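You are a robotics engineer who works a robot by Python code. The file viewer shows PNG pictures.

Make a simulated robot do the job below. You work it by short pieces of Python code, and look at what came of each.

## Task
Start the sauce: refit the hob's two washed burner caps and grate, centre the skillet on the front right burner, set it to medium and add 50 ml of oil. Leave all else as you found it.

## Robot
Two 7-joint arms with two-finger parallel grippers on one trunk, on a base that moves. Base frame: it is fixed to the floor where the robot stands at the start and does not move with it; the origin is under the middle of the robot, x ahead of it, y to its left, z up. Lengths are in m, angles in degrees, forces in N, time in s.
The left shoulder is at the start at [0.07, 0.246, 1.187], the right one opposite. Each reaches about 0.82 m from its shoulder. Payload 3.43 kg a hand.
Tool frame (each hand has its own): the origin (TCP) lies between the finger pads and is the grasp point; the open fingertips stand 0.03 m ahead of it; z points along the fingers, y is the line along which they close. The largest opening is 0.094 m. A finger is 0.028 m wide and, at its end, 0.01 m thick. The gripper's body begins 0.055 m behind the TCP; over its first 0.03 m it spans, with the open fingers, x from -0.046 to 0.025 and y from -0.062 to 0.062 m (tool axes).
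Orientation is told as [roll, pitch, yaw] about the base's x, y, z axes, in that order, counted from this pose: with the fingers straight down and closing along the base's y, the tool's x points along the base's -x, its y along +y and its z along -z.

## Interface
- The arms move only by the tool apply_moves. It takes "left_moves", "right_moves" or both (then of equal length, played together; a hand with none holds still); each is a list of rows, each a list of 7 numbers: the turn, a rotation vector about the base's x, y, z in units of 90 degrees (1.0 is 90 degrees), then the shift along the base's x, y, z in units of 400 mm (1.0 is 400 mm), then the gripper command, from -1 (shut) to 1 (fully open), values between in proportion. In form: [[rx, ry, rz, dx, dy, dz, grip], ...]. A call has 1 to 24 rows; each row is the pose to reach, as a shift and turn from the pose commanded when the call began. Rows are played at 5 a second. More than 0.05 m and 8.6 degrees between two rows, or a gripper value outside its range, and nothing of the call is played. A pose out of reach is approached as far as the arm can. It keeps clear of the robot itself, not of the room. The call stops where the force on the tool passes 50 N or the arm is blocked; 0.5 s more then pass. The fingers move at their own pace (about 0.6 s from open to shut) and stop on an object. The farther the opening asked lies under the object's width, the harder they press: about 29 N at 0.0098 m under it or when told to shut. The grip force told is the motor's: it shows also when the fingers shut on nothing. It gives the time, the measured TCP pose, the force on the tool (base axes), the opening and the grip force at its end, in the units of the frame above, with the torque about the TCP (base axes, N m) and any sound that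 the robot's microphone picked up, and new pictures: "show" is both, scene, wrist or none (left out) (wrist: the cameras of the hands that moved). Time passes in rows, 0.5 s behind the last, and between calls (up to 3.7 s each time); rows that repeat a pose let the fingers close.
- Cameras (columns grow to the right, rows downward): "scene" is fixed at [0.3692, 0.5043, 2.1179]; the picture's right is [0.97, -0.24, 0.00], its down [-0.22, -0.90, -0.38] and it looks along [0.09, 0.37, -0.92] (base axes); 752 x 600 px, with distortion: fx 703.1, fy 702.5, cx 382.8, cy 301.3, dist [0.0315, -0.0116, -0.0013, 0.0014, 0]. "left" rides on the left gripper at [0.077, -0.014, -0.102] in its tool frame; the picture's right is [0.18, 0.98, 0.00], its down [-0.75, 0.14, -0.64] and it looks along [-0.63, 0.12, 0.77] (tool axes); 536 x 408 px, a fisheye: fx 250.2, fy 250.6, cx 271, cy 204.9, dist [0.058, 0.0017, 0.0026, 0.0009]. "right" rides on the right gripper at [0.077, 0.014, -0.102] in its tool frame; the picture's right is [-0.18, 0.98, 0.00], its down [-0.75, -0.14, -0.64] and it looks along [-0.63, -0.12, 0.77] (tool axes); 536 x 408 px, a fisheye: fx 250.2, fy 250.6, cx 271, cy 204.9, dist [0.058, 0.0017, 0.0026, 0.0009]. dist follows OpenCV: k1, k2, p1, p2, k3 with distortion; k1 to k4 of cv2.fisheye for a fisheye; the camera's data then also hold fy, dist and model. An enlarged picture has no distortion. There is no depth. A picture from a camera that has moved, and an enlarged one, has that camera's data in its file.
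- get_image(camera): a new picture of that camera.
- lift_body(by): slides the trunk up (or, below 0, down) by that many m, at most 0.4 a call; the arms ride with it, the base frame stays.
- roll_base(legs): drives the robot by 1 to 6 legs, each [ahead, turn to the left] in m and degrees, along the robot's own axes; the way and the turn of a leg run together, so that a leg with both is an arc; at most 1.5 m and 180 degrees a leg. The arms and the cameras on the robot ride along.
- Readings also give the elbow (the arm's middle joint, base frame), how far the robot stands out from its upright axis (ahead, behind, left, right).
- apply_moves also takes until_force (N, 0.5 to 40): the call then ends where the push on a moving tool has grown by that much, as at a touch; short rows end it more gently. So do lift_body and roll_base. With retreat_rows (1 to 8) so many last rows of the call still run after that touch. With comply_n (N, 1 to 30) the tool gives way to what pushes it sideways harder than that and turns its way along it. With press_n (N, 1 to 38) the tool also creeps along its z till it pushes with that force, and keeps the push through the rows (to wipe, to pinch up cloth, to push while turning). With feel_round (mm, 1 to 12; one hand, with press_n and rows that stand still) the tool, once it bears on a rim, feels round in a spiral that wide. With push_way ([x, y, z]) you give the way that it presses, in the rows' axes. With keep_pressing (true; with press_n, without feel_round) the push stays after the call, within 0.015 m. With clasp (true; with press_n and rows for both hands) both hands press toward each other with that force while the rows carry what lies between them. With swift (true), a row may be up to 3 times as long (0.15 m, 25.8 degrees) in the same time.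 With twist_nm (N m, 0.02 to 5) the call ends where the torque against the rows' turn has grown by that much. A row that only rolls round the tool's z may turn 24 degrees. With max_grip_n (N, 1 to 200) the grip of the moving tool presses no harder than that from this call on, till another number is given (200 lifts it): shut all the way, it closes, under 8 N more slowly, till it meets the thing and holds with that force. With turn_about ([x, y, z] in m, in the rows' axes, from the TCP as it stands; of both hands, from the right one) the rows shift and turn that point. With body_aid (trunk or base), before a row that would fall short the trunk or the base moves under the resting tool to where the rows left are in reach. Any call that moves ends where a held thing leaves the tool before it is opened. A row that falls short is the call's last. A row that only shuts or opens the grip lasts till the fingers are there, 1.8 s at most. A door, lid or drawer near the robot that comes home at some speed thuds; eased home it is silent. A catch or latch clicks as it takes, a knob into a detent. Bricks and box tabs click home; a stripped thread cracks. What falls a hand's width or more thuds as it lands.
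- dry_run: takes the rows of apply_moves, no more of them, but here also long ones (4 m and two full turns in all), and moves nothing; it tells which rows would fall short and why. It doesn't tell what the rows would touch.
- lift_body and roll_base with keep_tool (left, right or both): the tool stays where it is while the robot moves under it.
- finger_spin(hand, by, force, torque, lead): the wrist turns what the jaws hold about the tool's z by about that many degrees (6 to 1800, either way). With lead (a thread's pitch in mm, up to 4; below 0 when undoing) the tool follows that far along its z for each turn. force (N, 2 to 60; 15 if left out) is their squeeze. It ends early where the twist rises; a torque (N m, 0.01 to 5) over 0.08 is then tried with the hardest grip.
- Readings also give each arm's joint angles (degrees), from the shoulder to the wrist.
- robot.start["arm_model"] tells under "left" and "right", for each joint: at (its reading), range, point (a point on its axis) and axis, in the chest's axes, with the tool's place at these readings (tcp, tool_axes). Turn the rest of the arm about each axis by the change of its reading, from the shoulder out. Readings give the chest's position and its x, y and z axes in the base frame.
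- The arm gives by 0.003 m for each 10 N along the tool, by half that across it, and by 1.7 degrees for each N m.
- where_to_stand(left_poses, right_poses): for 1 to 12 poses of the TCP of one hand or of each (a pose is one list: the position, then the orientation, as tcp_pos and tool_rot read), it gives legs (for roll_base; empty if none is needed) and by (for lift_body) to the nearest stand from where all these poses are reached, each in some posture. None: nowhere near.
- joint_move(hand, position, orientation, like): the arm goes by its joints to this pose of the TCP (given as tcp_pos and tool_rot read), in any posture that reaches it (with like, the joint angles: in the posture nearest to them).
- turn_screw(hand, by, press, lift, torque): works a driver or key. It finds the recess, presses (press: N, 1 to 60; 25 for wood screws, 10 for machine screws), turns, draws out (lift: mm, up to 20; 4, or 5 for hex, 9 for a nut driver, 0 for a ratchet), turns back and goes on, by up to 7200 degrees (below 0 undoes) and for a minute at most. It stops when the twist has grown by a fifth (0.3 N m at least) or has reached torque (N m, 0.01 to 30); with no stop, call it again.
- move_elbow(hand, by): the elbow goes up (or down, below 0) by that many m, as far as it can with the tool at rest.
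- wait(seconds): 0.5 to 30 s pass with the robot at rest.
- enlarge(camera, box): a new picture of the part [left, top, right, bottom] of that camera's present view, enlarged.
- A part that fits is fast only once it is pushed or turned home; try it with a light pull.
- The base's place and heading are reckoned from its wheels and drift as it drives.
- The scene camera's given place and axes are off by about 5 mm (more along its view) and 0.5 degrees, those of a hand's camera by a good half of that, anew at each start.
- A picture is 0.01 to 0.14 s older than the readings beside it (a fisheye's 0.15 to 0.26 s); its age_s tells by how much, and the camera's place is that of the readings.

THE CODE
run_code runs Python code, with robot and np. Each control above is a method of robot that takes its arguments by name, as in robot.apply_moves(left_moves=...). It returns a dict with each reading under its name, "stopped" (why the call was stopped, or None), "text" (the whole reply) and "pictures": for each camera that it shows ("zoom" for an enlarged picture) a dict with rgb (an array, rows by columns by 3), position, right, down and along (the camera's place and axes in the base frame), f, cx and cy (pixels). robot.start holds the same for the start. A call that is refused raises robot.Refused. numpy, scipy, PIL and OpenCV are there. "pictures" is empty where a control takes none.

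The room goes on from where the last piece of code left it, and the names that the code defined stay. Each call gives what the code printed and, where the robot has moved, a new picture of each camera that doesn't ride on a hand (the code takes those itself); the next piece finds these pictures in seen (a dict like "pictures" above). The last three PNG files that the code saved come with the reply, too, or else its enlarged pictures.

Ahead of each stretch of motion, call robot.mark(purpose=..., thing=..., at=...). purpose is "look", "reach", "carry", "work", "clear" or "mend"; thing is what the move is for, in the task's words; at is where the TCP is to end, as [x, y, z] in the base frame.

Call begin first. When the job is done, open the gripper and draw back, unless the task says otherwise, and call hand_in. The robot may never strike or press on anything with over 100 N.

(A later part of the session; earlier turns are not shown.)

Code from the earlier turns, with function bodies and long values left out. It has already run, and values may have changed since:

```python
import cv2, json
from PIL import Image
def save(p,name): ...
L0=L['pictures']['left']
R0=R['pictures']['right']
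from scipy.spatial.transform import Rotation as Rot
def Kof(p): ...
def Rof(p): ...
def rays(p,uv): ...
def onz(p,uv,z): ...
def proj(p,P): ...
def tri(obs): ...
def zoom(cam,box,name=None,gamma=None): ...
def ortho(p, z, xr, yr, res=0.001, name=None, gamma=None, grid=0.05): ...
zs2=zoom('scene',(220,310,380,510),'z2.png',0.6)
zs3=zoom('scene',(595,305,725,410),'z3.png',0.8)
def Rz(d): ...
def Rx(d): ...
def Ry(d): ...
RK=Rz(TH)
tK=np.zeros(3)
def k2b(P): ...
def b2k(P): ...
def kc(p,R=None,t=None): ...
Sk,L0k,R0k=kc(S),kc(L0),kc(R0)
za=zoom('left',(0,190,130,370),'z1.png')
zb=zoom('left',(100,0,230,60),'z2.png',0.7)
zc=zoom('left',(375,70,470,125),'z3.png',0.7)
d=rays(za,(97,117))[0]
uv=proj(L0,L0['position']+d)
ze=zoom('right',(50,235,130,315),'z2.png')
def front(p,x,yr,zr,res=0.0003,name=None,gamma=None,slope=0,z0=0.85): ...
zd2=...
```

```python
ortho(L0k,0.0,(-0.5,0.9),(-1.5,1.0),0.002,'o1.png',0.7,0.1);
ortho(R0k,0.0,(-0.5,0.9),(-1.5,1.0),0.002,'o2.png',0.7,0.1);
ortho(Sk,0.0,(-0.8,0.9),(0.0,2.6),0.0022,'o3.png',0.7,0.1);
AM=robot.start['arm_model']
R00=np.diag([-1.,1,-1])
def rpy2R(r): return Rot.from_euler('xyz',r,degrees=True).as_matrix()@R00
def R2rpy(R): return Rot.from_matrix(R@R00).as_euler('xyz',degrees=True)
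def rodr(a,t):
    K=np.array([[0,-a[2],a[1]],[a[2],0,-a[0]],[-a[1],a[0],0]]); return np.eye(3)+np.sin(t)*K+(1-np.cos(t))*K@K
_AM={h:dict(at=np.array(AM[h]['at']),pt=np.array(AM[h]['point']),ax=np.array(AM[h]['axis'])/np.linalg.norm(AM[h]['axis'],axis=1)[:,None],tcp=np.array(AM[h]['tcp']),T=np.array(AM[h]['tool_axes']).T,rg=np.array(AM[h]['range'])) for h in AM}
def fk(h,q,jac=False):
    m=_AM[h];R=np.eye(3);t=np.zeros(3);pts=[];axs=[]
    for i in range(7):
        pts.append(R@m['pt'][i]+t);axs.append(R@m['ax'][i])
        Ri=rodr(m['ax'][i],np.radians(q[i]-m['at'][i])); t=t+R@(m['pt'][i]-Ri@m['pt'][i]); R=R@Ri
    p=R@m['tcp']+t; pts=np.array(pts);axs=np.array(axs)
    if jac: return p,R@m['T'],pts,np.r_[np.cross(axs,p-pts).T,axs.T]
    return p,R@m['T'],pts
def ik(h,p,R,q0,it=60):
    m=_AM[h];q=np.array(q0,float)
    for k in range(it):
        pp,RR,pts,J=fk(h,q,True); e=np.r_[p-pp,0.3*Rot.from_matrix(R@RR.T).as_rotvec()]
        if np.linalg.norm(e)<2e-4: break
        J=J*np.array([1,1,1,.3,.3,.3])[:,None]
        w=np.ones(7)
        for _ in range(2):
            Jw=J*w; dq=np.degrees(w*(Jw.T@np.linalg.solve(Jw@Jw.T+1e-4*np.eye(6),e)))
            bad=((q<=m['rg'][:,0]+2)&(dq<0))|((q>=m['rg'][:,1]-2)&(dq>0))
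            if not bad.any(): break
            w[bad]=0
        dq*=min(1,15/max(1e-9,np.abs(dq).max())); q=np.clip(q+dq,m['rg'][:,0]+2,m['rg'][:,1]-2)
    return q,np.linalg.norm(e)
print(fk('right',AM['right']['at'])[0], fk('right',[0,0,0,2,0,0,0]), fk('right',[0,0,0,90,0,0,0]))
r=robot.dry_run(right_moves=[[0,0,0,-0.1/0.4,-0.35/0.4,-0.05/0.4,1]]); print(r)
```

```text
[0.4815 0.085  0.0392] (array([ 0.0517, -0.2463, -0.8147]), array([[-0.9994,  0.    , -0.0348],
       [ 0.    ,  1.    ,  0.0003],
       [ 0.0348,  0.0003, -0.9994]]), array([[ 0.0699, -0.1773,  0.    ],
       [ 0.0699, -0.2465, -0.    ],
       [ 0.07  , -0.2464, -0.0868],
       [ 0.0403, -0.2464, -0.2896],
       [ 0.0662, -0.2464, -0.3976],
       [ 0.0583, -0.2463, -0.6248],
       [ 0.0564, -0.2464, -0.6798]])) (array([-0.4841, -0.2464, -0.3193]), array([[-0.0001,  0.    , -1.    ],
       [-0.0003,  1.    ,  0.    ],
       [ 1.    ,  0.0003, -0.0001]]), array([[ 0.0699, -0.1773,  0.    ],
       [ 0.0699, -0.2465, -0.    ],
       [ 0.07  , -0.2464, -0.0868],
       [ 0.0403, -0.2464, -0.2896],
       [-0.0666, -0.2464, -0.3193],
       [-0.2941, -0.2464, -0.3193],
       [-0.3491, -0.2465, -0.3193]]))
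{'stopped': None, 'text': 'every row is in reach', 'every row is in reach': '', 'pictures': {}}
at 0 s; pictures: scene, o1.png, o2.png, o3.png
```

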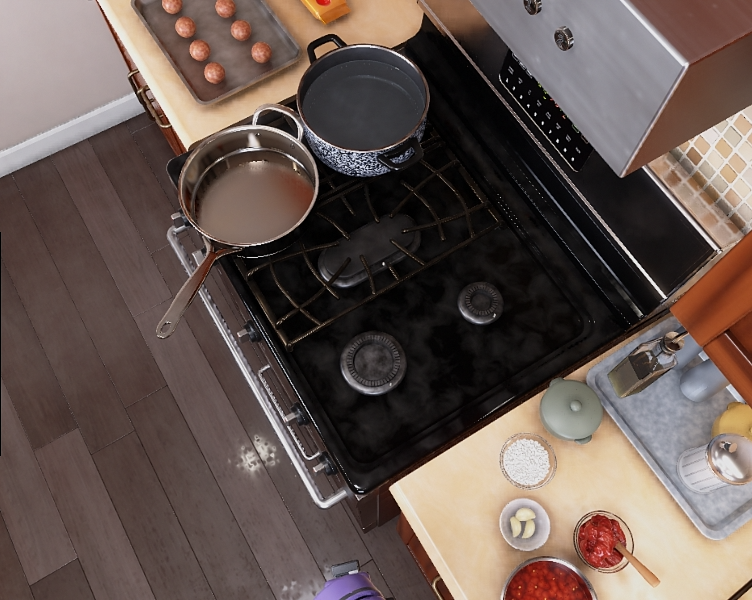

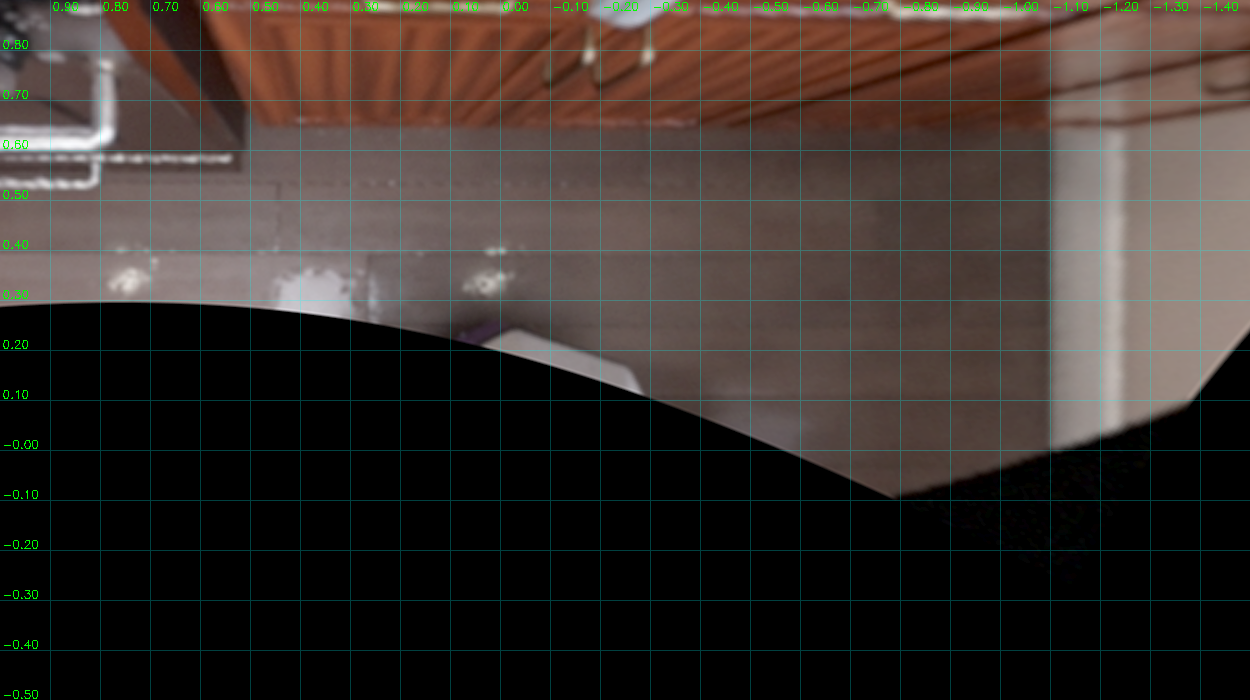

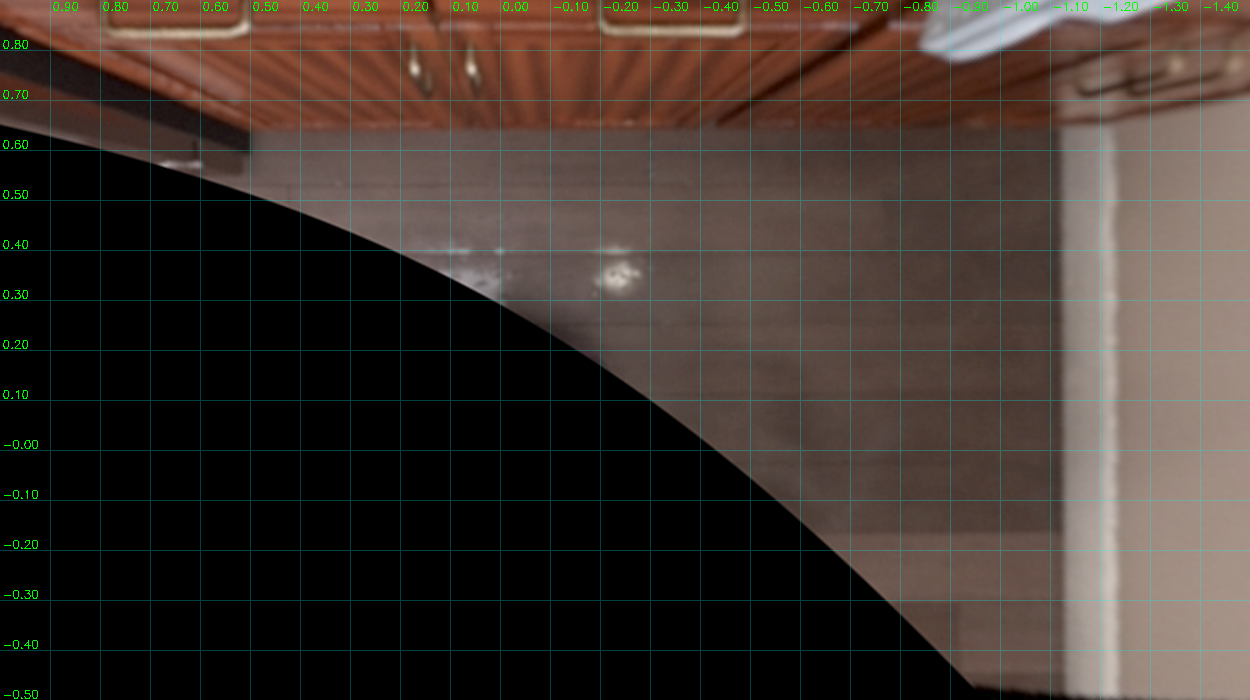

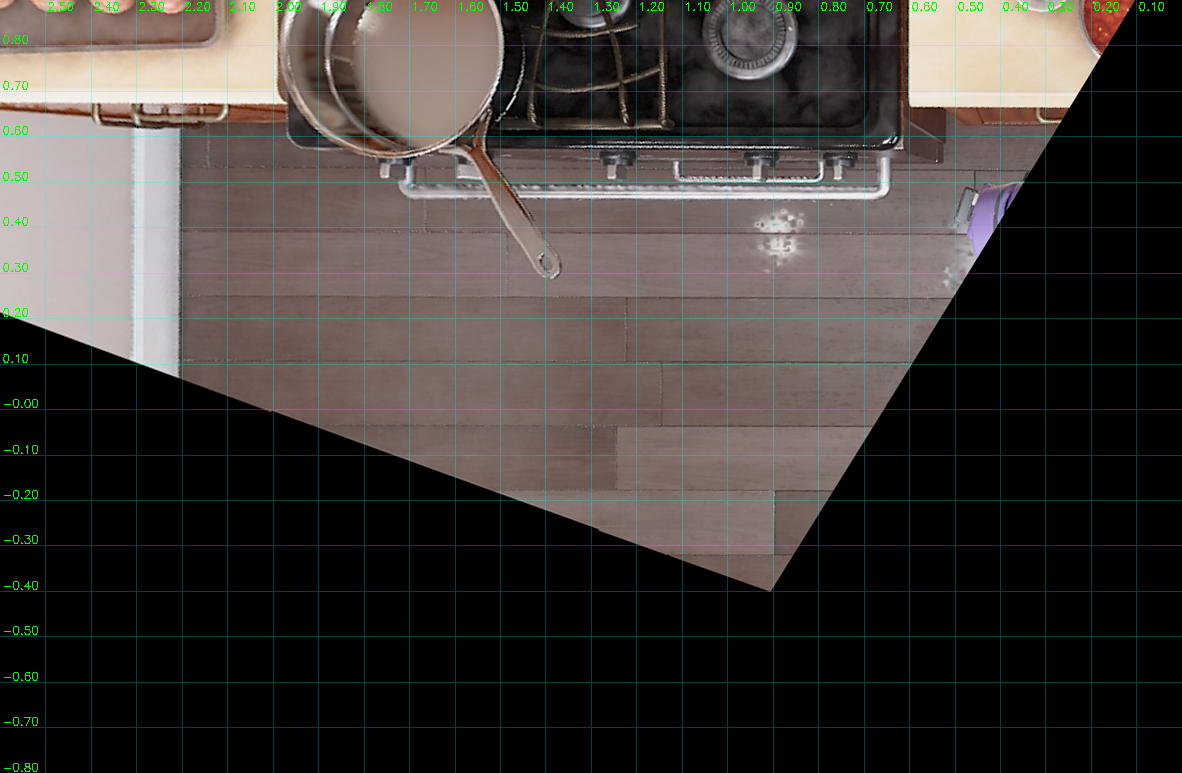

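```python
zak=kc(za)
def xz_line(p,uv):
    d=rays(p,uv)[0]; return np.array(p['position'])[[0,2]],d[[0,2]]
def inter(a,b):
    t=np.linalg.solve(np.c_[a[1],-b[1]],b[0]-a[0]); return a[0]+t[0]*a[1]
for uv in [(30,440),(30,450),(250,466)]:
    print(uv,inter(xz_line(zak,uv),xz_line(kc(zs3),(520,135))),inter(xz_line(zak,uv),xz_line(kc(zs3),(690,345))))
def onx(p,uv,x,ax=0):
    d=rays(p,uv); o=np.array(p['position']); r=o+d*((x-o[ax])/d[:,ax])[:,None]
    return r[0] if np.ndim(uv)==1 else r
print('wall/counter',onz(zak,[(170,183),(235,180)],0.903))
print('tile top',onx(zak,[(10,377),(110,380)],1.24))
print('tap',onx(zak,[(85,207),(35,255),(100,268),(170,235),(222,165)],-0.74,1))
print('blue',onz(zak,[(262,115),(235,148)],0.903))
zoom('left',(40,270,110,330),'z1.png'); zoom('left',(10,330,90,408),'z2.png');zoom('right',(400,330,520,408),'z3.png');
```

```text
(30, 440) [0.9177 1.4088] [0.9172 1.4087]
(30, 450) [0.9146 1.4143] [0.9141 1.4141]
(250, 466) [0.9137 1.4158] [0.9132 1.4157]
wall/counter [[ 1.5392 -1.5068  0.903 ]
 [ 1.5421 -1.1508  0.903 ]]
tile top [[ 1.24   -0.9508  1.4046]
 [ 1.24   -0.6737  1.4048]]
tap [[ 0.9598 -0.74    1.1464]
 [ 0.9642 -0.74    1.2279]
 [ 1.0876 -0.74    1.2381]
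 [ 1.1732 -0.74    1.1654]
 [ 1.1559 -0.74    0.9886]]
blue [[ 1.0081 -0.536   0.903 ]
 [ 1.2184 -0.8367  0.903 ]]
at 0 s; pictures: z1.png, z2.png, z3.png
```

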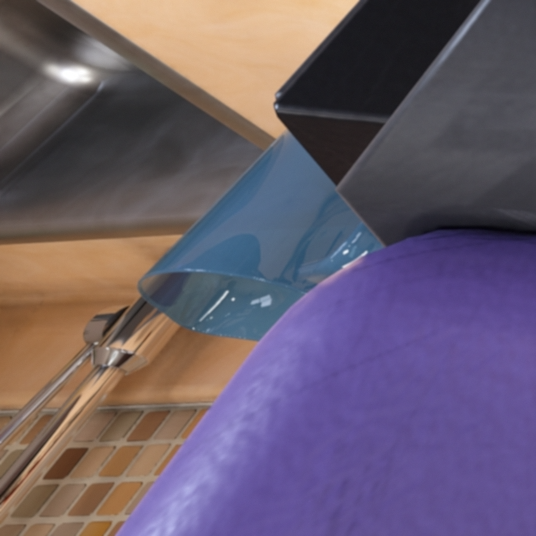

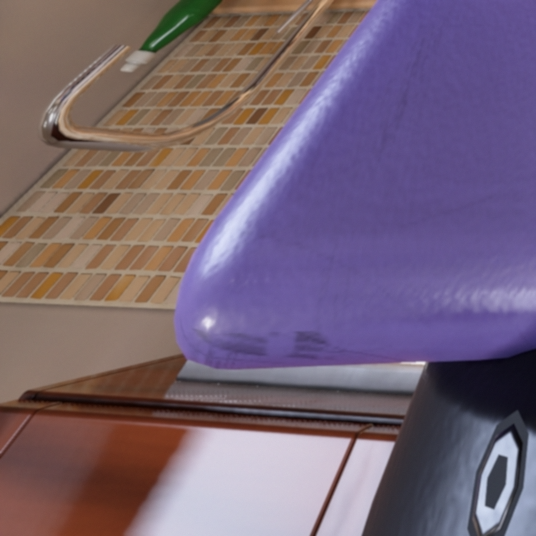

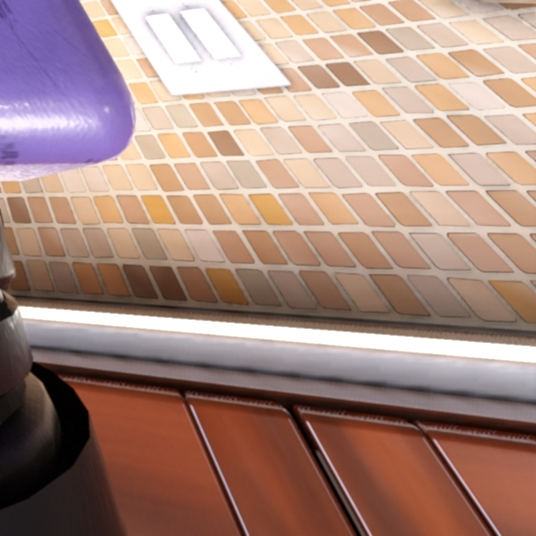

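```python
ST=dict(robot.start); CMD={}; GRIP={'left':1.0,'right':1.0}
def upd(r,reset=()):
    for k,v in r.items():
        if k not in('pictures',): ST[k]=v
    for h in reset: CMD[h]=(np.array(ST[h+'_tcp_pos'],float),rpy2R(ST[h+'_tool_rot']))
upd(robot.start,('left','right'))
def pose(h): return b2k(ST[h+'_tcp_pos']),RK.T@rpy2R(ST[h+'_tool_rot'])
def cpose(h): return b2k(CMD[h][0]),RK.T@CMD[h][1]
def basek():
    x,y,a=ST['robot x, y, heading']; p=b2k([x,y,0]); return np.array([p[0],p[1],a-np.degrees(np.arctan2(RK[1,0],RK[0,0]))])
KNOWN=set(robot.start.keys())
def rep(r,hs=('left','right')):
    print('t',r.get('time_s'),'stopped:',r.get('stopped'),'| base K',basek(),'chest z',ST['chest position'][2])
    for k,v in r.items():
        if k not in KNOWN: print('  *',k,v)
    for h in hs:
        p,R=pose(h); print(' ',h,'K',p,'rpy',R2rpy(R).round(1),'F',(np.array(ST[h+'_ft_force'])@RK).round(2),'M',(np.array(ST[h+'_moment'])@RK).round(3),'gap',ST[h+'_finger_gap'],'gf',ST[h+'_grasp_force'])
        print('     q',ST[h+'_joint angles'],'elbow',b2k(ST[h+'_elbow']))
def simdrive(legs,b=None,extra=None):
    b=basek() if b is None else np.array(b,float)
    loc={}
    for h in('left','right'):
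        loc[h]=((pose(h)[0]-[b[0],b[1],0])@Rz(b[2]))[:2]; loc[h+'_el']=((b2k(ST[h+'_elbow'])-[b[0],b[1],0])@Rz(b[2]))[:2]
    loc['rsh']=np.array([.07,-.246]);loc['lsh']=np.array([.07,.246]);loc['c']=np.zeros(2)
    tr={k:[] for k in loc}
    for d,a in legs:
        for i in range(100):
            b=b+[d/100*np.cos(np.radians(b[2]+a/200)),d/100*np.sin(np.radians(b[2]+a/200)),a/100]
            for k in loc: tr[k].append(b[:2]+Rz(b[2])[:2,:2]@loc[k])
        print('leg end',b)
    for k in tr: t=np.array(tr[k]); print(k,'min',t.min(0),'max',t.max(0),'end',t[-1])
    return tr
def drive(legs,**kw):
    r=robot.roll_base(legs=[[float(a),float(b)] for a,b in legs],**kw); upd(r,('left','right')); rep(r); return r
def TR(yaw=0,pitch=0,roll=0): return rpy2R([roll,pitch,yaw])
from scipy.spatial.transform import Slerp
from scipy.ndimage import gaussian_filter1d
def plan(paths,v=0.04,w=7.0,blend=0.04,nmin=2,ease=2.0):
    # paths: {hand:[(pK,RK_or_None,grip_or_None),...]} same number of waypoints; returns dense rows (K poses)
    W={}
    for h,wp in paths.items():
        p,R=cpose(h); g=GRIP[h]; l=[(p,R,g)]
        for x in wp:
            p=np.array(x[0],float) if x[0] is not None else p
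            R=x[1] if len(x)>1 and x[1] is not None else R
            g=x[2] if len(x)>2 and x[2] is not None else g
            l.append((p,R,g))
        W[h]=l
    n=len(next(iter(W.values())))
    T=[0]
    for i in range(1,n):
        T.append(T[-1]+max(max(np.linalg.norm(l[i][0]-l[i-1][0])/v,np.degrees(Rot.from_matrix(l[i][1]@l[i-1][1].T).magnitude())/w,0.05) for l in W.values()))
    T=np.array(T); N=max(nmin,int(np.ceil(T[-1]+ease)))
    k=np.arange(N)+0.5; sp=np.minimum(1,np.minimum(k,N-k)/max(ease,1e-6)); s=np.cumsum(sp)/sp.sum()*T[-1]
    out={}; M=600; td=np.linspace(0,T[-1],M); sig=max(1e-3,min(blend/v*0.5/T[-1]*M,M/6))
    def sm(A):
        E=np.r_[2*A[0]-A[:0:-1],A,2*A[-1]-A[-2::-1]]; E=gaussian_filter1d(E,sig,axis=0)[M-1:2*M-1]
        return np.array([np.interp(s,td,E[:,j]) for j in range(A.shape[1])]).T
    for h,l in W.items():
        P=np.array([np.interp(td,T,[x[0][j] for x in l]) for j in range(3)]).T
        Q=Slerp(T,Rot.from_matrix([x[1] for x in l]))(np.clip(td,0,T[-1])).as_quat()
        for i in range(1,M):
            if Q[i]@Q[i-1]<0: Q[i]*=-1
        G=np.interp(s,T,[x[2] for x in l])
        out[h]=list(zip(sm(P),Rot.from_quat(sm(Q)).as_matrix(),G))
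    return out
def torows(h,seq):
    p0,R0_=CMD[h]
    return [[float(x) for x in np.r_[np.degrees(Rot.from_matrix(RK@R@R0_.T).as_rotvec())/90,(k2b(p)-p0)/0.4,np.clip(g,-1,1)]] for p,R,g in seq]
def dry(paths,**kw):
    o=plan(paths,**kw); N=len(next(iter(o.values()))); idx=np.unique(np.linspace(0,N-1,min(N,24)).round().astype(int))
    r=robot.dry_run(**{h+'_moves':torows(h,[s[i] for i in idx]) for h,s in o.items()}); print('dry',N,'rows:',r['text']); return 'every row is in reach' in r['text']
def play(o,quiet=False,**kw):
    N=len(next(iter(o.values()))); nc=int(np.ceil(N/24)); cut=np.linspace(0,N,nc+1).round().astype(int)
    for a,b in zip(cut[:-1],cut[1:]):
        r=robot.apply_moves(**{h+'_moves':torows(h,s[a:b]) for h,s in o.items()},**kw); upd(r); bad=bool(r['stopped'])
        for h,s in o.items():
            p,R,g=s[b-1]; CMD[h]=(k2b(p),RK@R); GRIP[h]=float(g)
            e=np.linalg.norm(CMD[h][0]-ST[h+'_tcp_pos'])
            if e>0.02: bad=True; print('OFF by',e)
            if r['stopped'] or e>0.02 or 'press_n' in kw or 'comply_n' in kw: upd(r,(h,))
        if bad: break
    if not quiet or bad: rep(r,tuple(o.keys()))
    return r
def move(h,wps,v=0.04,w=7.0,blend=0.04,nmin=2,ease=2.0,check=True,**kw):
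    paths={h:wps} if isinstance(h,str) else dict(zip(h,wps))
    if check and not dry(paths,v=v,w=w,blend=blend): raise RuntimeError('not in reach')
    return play(plan(paths,v,w,blend,nmin,ease),**kw)
def grip(h,g,n=1,**kw):
    p,R=cpose(h); return play({h:[(p,R,g)]*n},**kw)
def gw(m): return m/0.094*2-1
def pic(cam,name=None,scale=2,gamma=None):
    p=robot.get_image(camera=cam)['pictures'][cam]
    if name:
        im=np.asarray(p['rgb']).astype(np.uint8)
        if gamma: im=(255*(im/255.)**gamma).astype(np.uint8)
        Image.fromarray(cv2.resize(im,None,fx=scale,fy=scale,interpolation=cv2.INTER_CUBIC)).save(name)
    return kc(p)
def zoomat(cam,P,half,name=None,gamma=None,p=None):
    p=pic(cam) if p is None else p; u,v=proj(p,P); H,Wd=p['rgb'].shape[:2]
    return kc(zoom(cam,[int(max(0,u-half)),int(max(0,v-half)),int(min(Wd,u+half)),int(min(H,v+half))],name,gamma))
def mark(purpose,thing,P): robot.mark(purpose=purpose,thing=thing,at=[float(x) for x in k2b(P)])
legs=[[0.0,-97],[0.805,90.4],[0,55]]
simdrive(legs);
```

```text
leg end [  -0.001     0.0003 -114.8   ]
leg end [  0.2513  -0.6783 -24.4   ]
leg end [ 0.2513 -0.6783 30.6   ]
left min [ 0.2883 -0.5585] max [0.7611 0.3418] end [ 0.3038 -0.0928]
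left_el min [ 0.1371 -0.5388] max [0.4715 0.1609] end [ 0.2632 -0.4179]
right min [-0.1277 -0.8583] max [ 0.7422 -0.0758] end [ 0.6249 -0.3599]
right_el min [-0.245 -0.919] max [ 0.5409 -0.1589] end [ 0.5409 -0.6845]
rsh min [-0.2973 -0.9341] max [0.4368 0.04  ] end [ 0.4368 -0.8544]
lsh min [ 0.1444 -0.4832] max [0.4167 0.2107] end [ 0.1864 -0.4309]
c min [-0.0481 -0.6783] max [0.2513 0.0003] end [ 0.2513 -0.6783]
at 0 s; pictures: none, as the robot has not moved
```

```python
mark('reach','large burner cap',(0.945,-1.04,0.935))
r=drive(legs)
L1=pic('left','l.png');R1=pic('right','r.png')
```

```text
t 11.8 stopped: None | base K [ 0.2835 -0.669  25.9   ] chest z 1.1871
  * cut short leg 2
  left K [ 0.3895 -0.0925  1.2009] rpy [ 0.1  0.  25.4] F [-0.29  0.41  0.3 ] M [0.013 0.006 0.01 ] gap 0.0939 gf 0.1
     q [169.7, -9.7, -49.3, 109.7, 39.4, -84.8, -28.8] elbow [ 0.3165 -0.4075  1.4723]
  right K [ 0.6845 -0.386   1.2262] rpy [ 0.   0.  25.4] F [ 0.26 -0.82  0.7 ] M [0.019 0.025 0.   ] gap 0.0941 gf 0.2
     q [140.4, -11.0, 54.7, 57.6, 9.2, -108.9, 86.1] elbow [ 0.5944 -0.7108  1.3933]
at 12 s; pictures: scene, l.png, r.png
```

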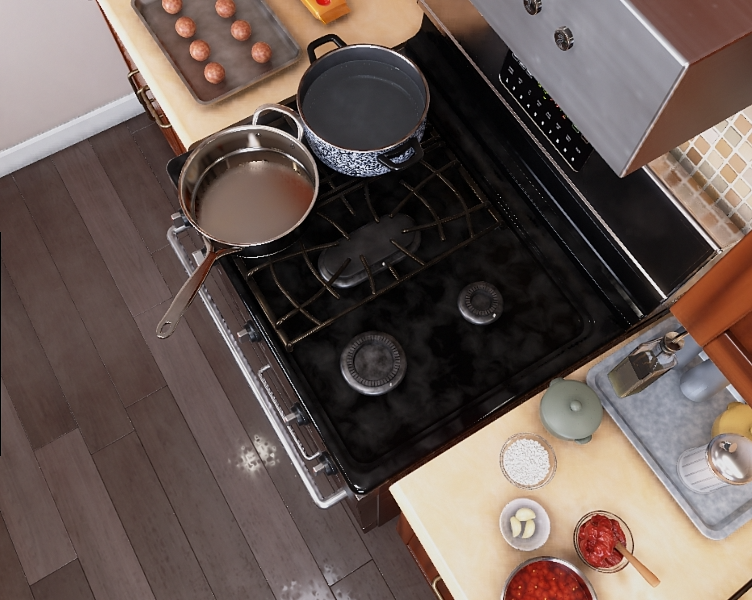

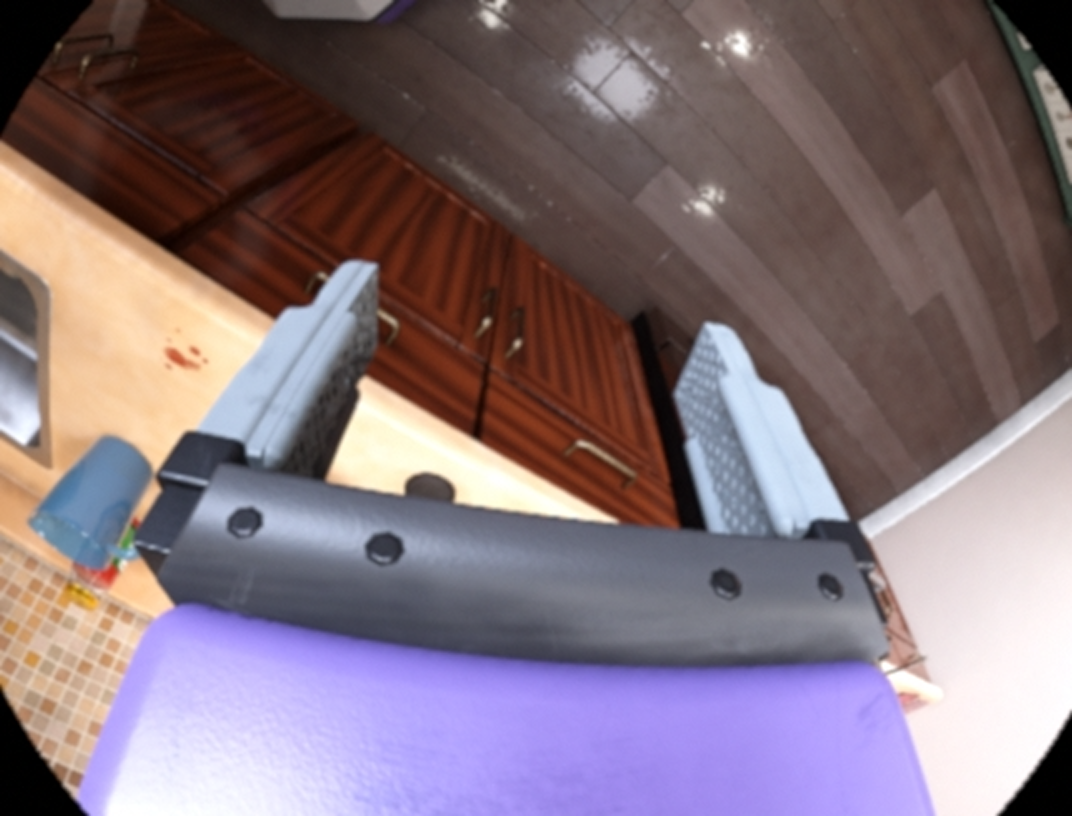

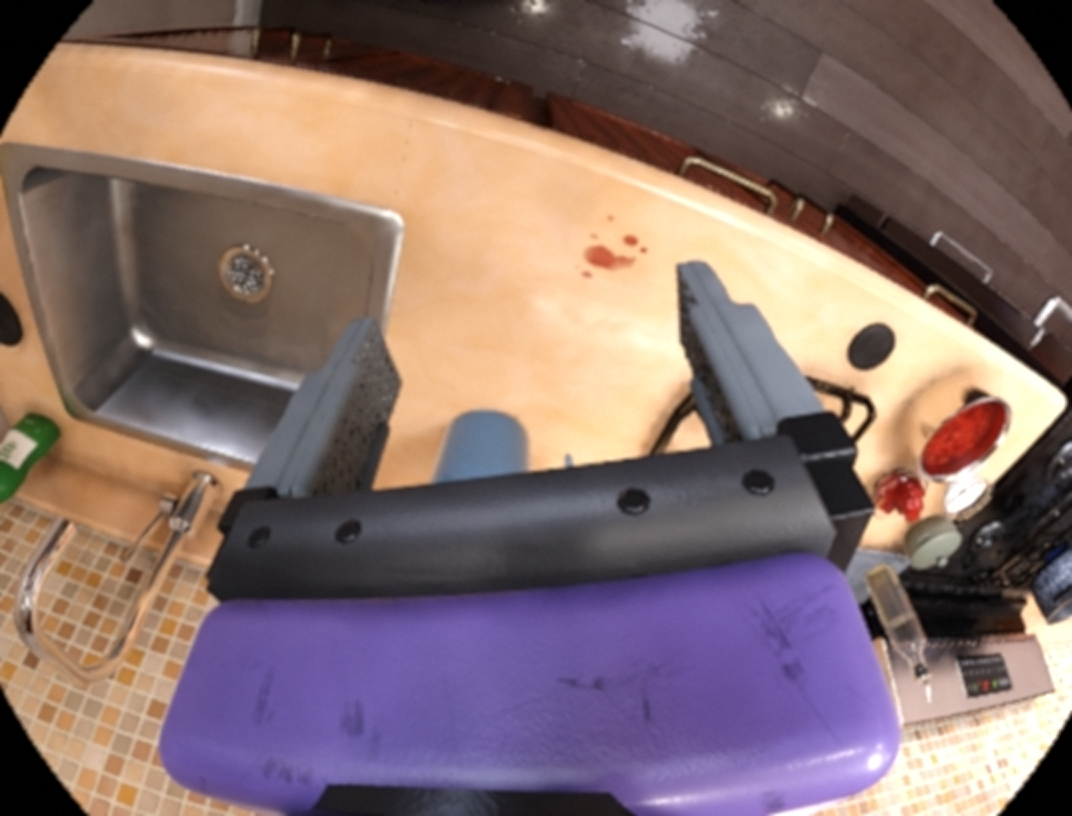

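```python
print(r['text'])
ortho(R1,0.905,(0.45,1.3),(-1.25,0.6),0.0015,'o1.png',0.8,0.1);
ortho(L1,0.0,(-1.2,0.9),(-1.0,2.4),0.003,'o2.png',0.8,0.2);
zc1=kc(zoom('right',(0,125,40,195),'z1.png'))
```

```text
time_s: 11.8
left_tcp_pos: [0.3991, 0.0317, 1.2009]
left_tool_rot: [0.1, 0.0, 43.3]
left_ft_force: [-0.4, 0.3, 0.3]
left_moment: [0.01, 0.01, 0.01]
left_finger_gap: 0.0939
left_grasp_force: 0.1
left_joint angles: [169.7, -9.7, -49.3, 109.7, 39.4, -84.8, -28.8]
left_elbow: [0.4264, -0.2905, 1.4723]
right_tcp_pos: [0.77, -0.1569, 1.2262]
right_tool_rot: [0.0, 0.0, 43.3]
right_ft_force: [0.5, -0.7, 0.7]
right_moment: [0.01, 0.03, 0.0]
right_finger_gap: 0.0941
right_grasp_force: 0.2
right_joint angles: [140.4, -11.0, 54.7, 57.6, 9.2, -108.9, 86.1]
right_elbow: [0.7841, -0.4937, 1.3933]
trunk travel left (down, up): [-0.767, 0.073]
robot x, y, heading: [0.4754, -0.5495, 43.8]
stands out: [0.536, 0.272, 0.539, 0.311]
chest position: [0.4772, -0.549, 1.1871]
chest axes: [[0.7272, 0.6864, -0.0004], [-0.6864, 0.7272, 0.0005], [0.0006, 0.0, 1.0]]
cut short: leg 2
at 12 s; pictures: o1.png, o2.png, z1.png
```

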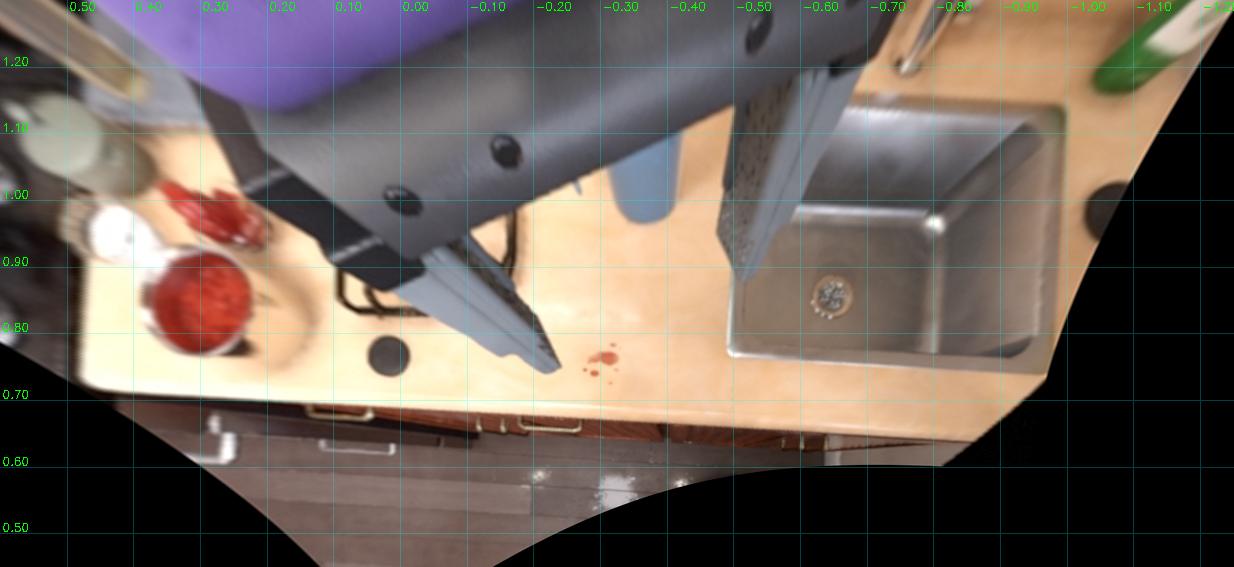

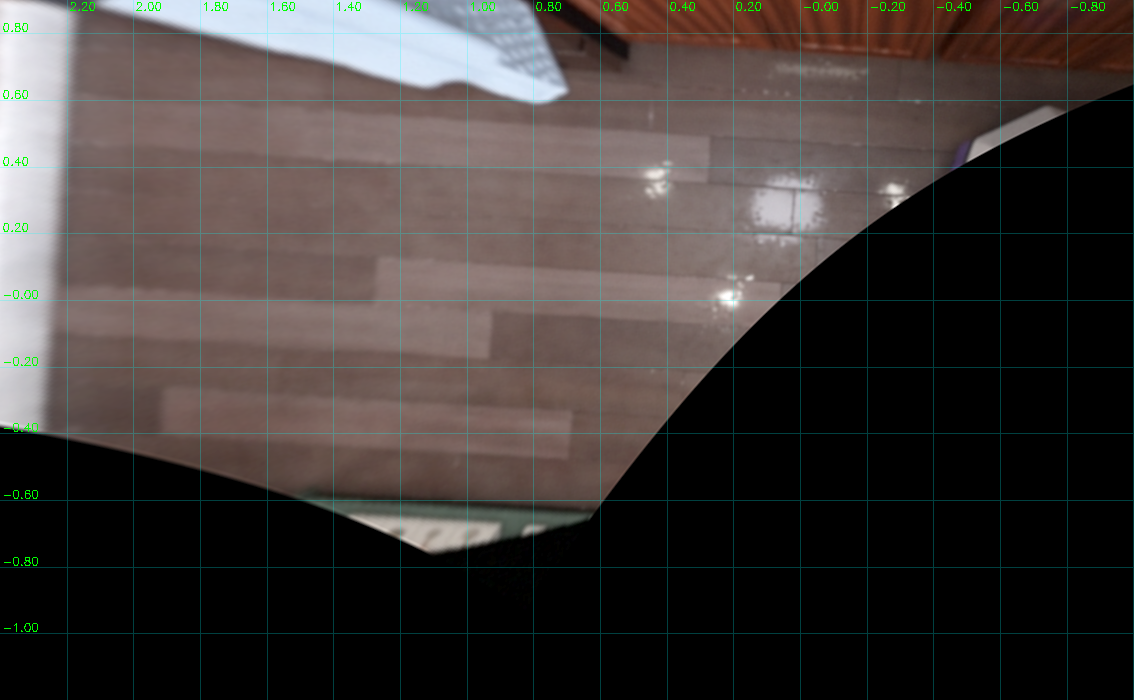

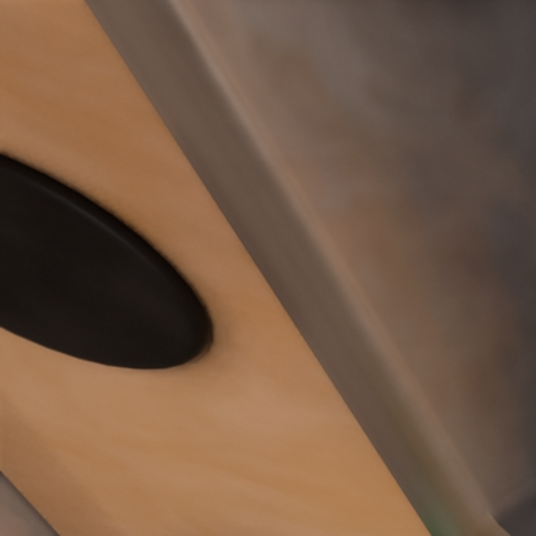

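```python
def rereg(now,true):
    global RK,tK
    A=np.array(true,float)[:,:2];B=np.array(now,float)[:,:2];a=A-A.mean(0);b=B-B.mean(0)
    th=np.degrees(np.arctan2((a[:,0]*b[:,1]-a[:,1]*b[:,0]).sum(),(a*b).sum())); R=Rz(th); t=np.r_[B.mean(0)-R[:2,:2]@A.mean(0),0]
    print('rot',th,'res',(A@R[:2,:2].T+t[:2]-B).round(4).tolist())
    tK=tK+RK@t; RK=RK@R
rereg([(0.764,-0.313),(0.765,-0.49),(0.715,0.48),(0.766,0.018),(0.738,-0.975)],[(0.695,-0.305),(0.707,-0.483),(0.595,0.495),(0.677,0.022),(0.707,-0.965)])
R1=pic('right'); ortho(R1,0.905,(0.45,1.3),(-1.25,0.6),0.0015,'o1.png',0.8,0.1);
zc1=kc(zoom('right',(0,135,14,185)));ortho(zc1,0.908,(0.8,1.1),(-1.2,-0.9),0.0004,'o2.png',0.8,0.05);
print(basek(),pose('right')[0])
wp=[((0.78,-0.80,1.12),TR(-50)),((0.91,-0.99,1.04),TR(-88))]
dry({'right':wp+[((0.945,-1.04,0.937),TR(-90))]})
```

```text
rot -3.466877471417115 res [[0.0009, -0.0018], [0.0011, -0.0032], [-0.0016, 0.0098], [0.0007, -0.0053], [-0.0011, 0.0007]]
[ 0.2359 -0.6876 29.3669] [ 0.6191 -0.3809  1.2262]
dry 23 rows: every row is in reach
at 12 s; pictures: scene, o1.png, o2.png
```

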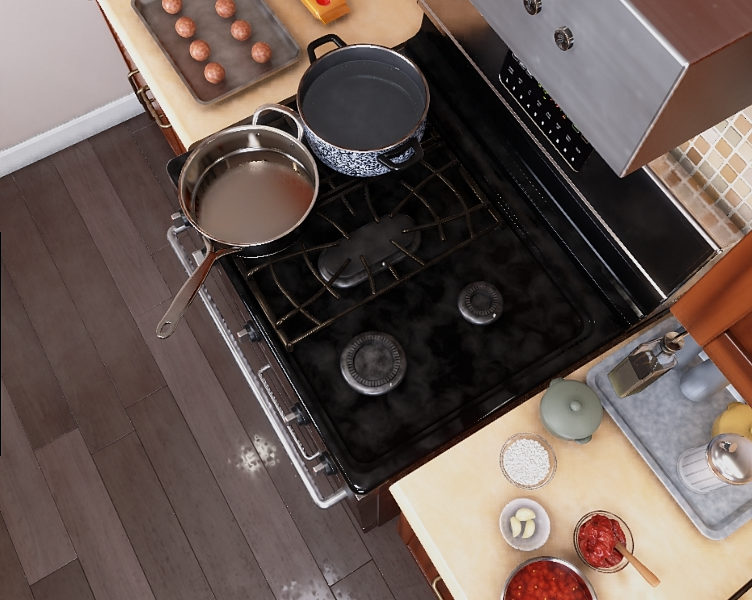

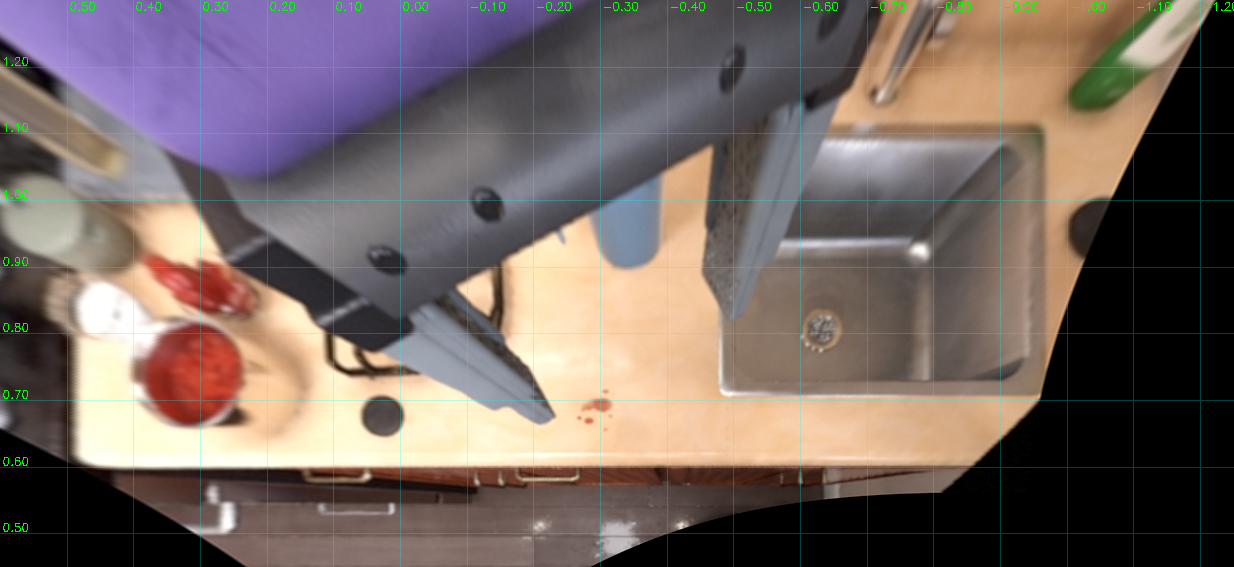

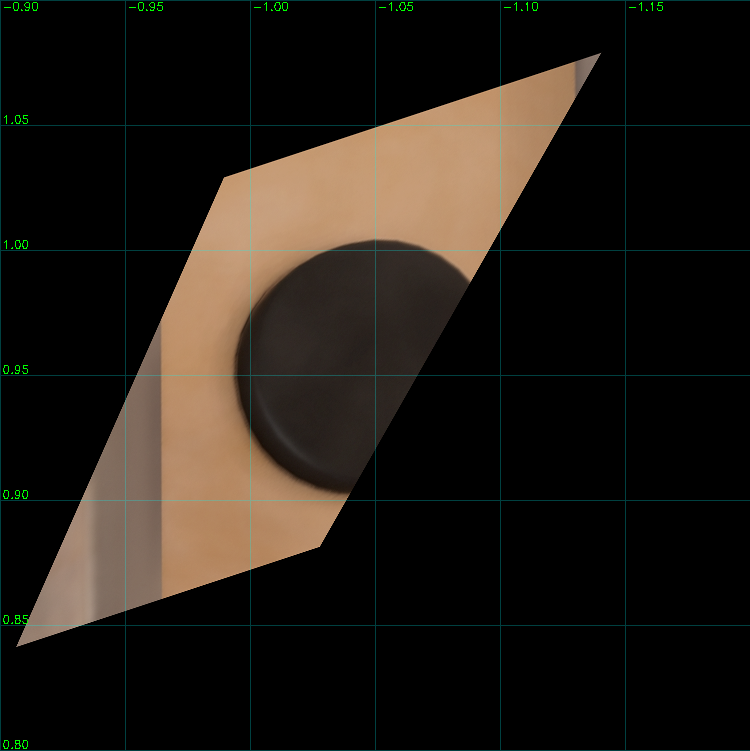

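```python
mark('reach','large burner cap',(0.953,-1.02,0.94))
r=move('right',[((0.76,-0.86,1.12),TR(-60)),((0.95,-1.01,1.03),TR(-90))],blend=0.1)
R2=pic('right','r.png'); zc2=zoomat('right',(0.953,-1.043,0.91),75,'z1.png',0.7,R2)
ortho(R2,0.91,(0.75,1.2),(-1.2,-0.85),0.0005,'o2.png',0.8,0.05);
```

```text
dry 22 rows: every row is in reach
OFF by 0.32557564732673255
t 15.1 stopped: stopped in row 15 (right hand): the arm was blocked (forearm on something outside); the commanded pose is now the measured one | base K [ 0.2358 -0.6877 29.3669] chest z 1.1885
  * right joints allow a turn about the tool's z of [20.0, -340.0]
  * the right forearm leant on something, up to 37 N 
  * stops so far 1
  * stopped in row 15 (right hand) the arm was blocked (forearm on something outside); the commanded pose is now the measured one
  right K [ 0.7381 -0.7862  1.135 ] rpy [  0.1   0.6 -46.2] F [-0.15 -0.99  0.5 ] M [-0.019  0.005  0.   ] gap 0.0941 gf 0.1
     q [158.2, 76.0, 41.8, 121.4, -25.7, -122.6, 158.2] elbow [ 0.5998 -1.0865  1.2598]
at 15 s; pictures: scene, r.png, z1.png, o2.png
```

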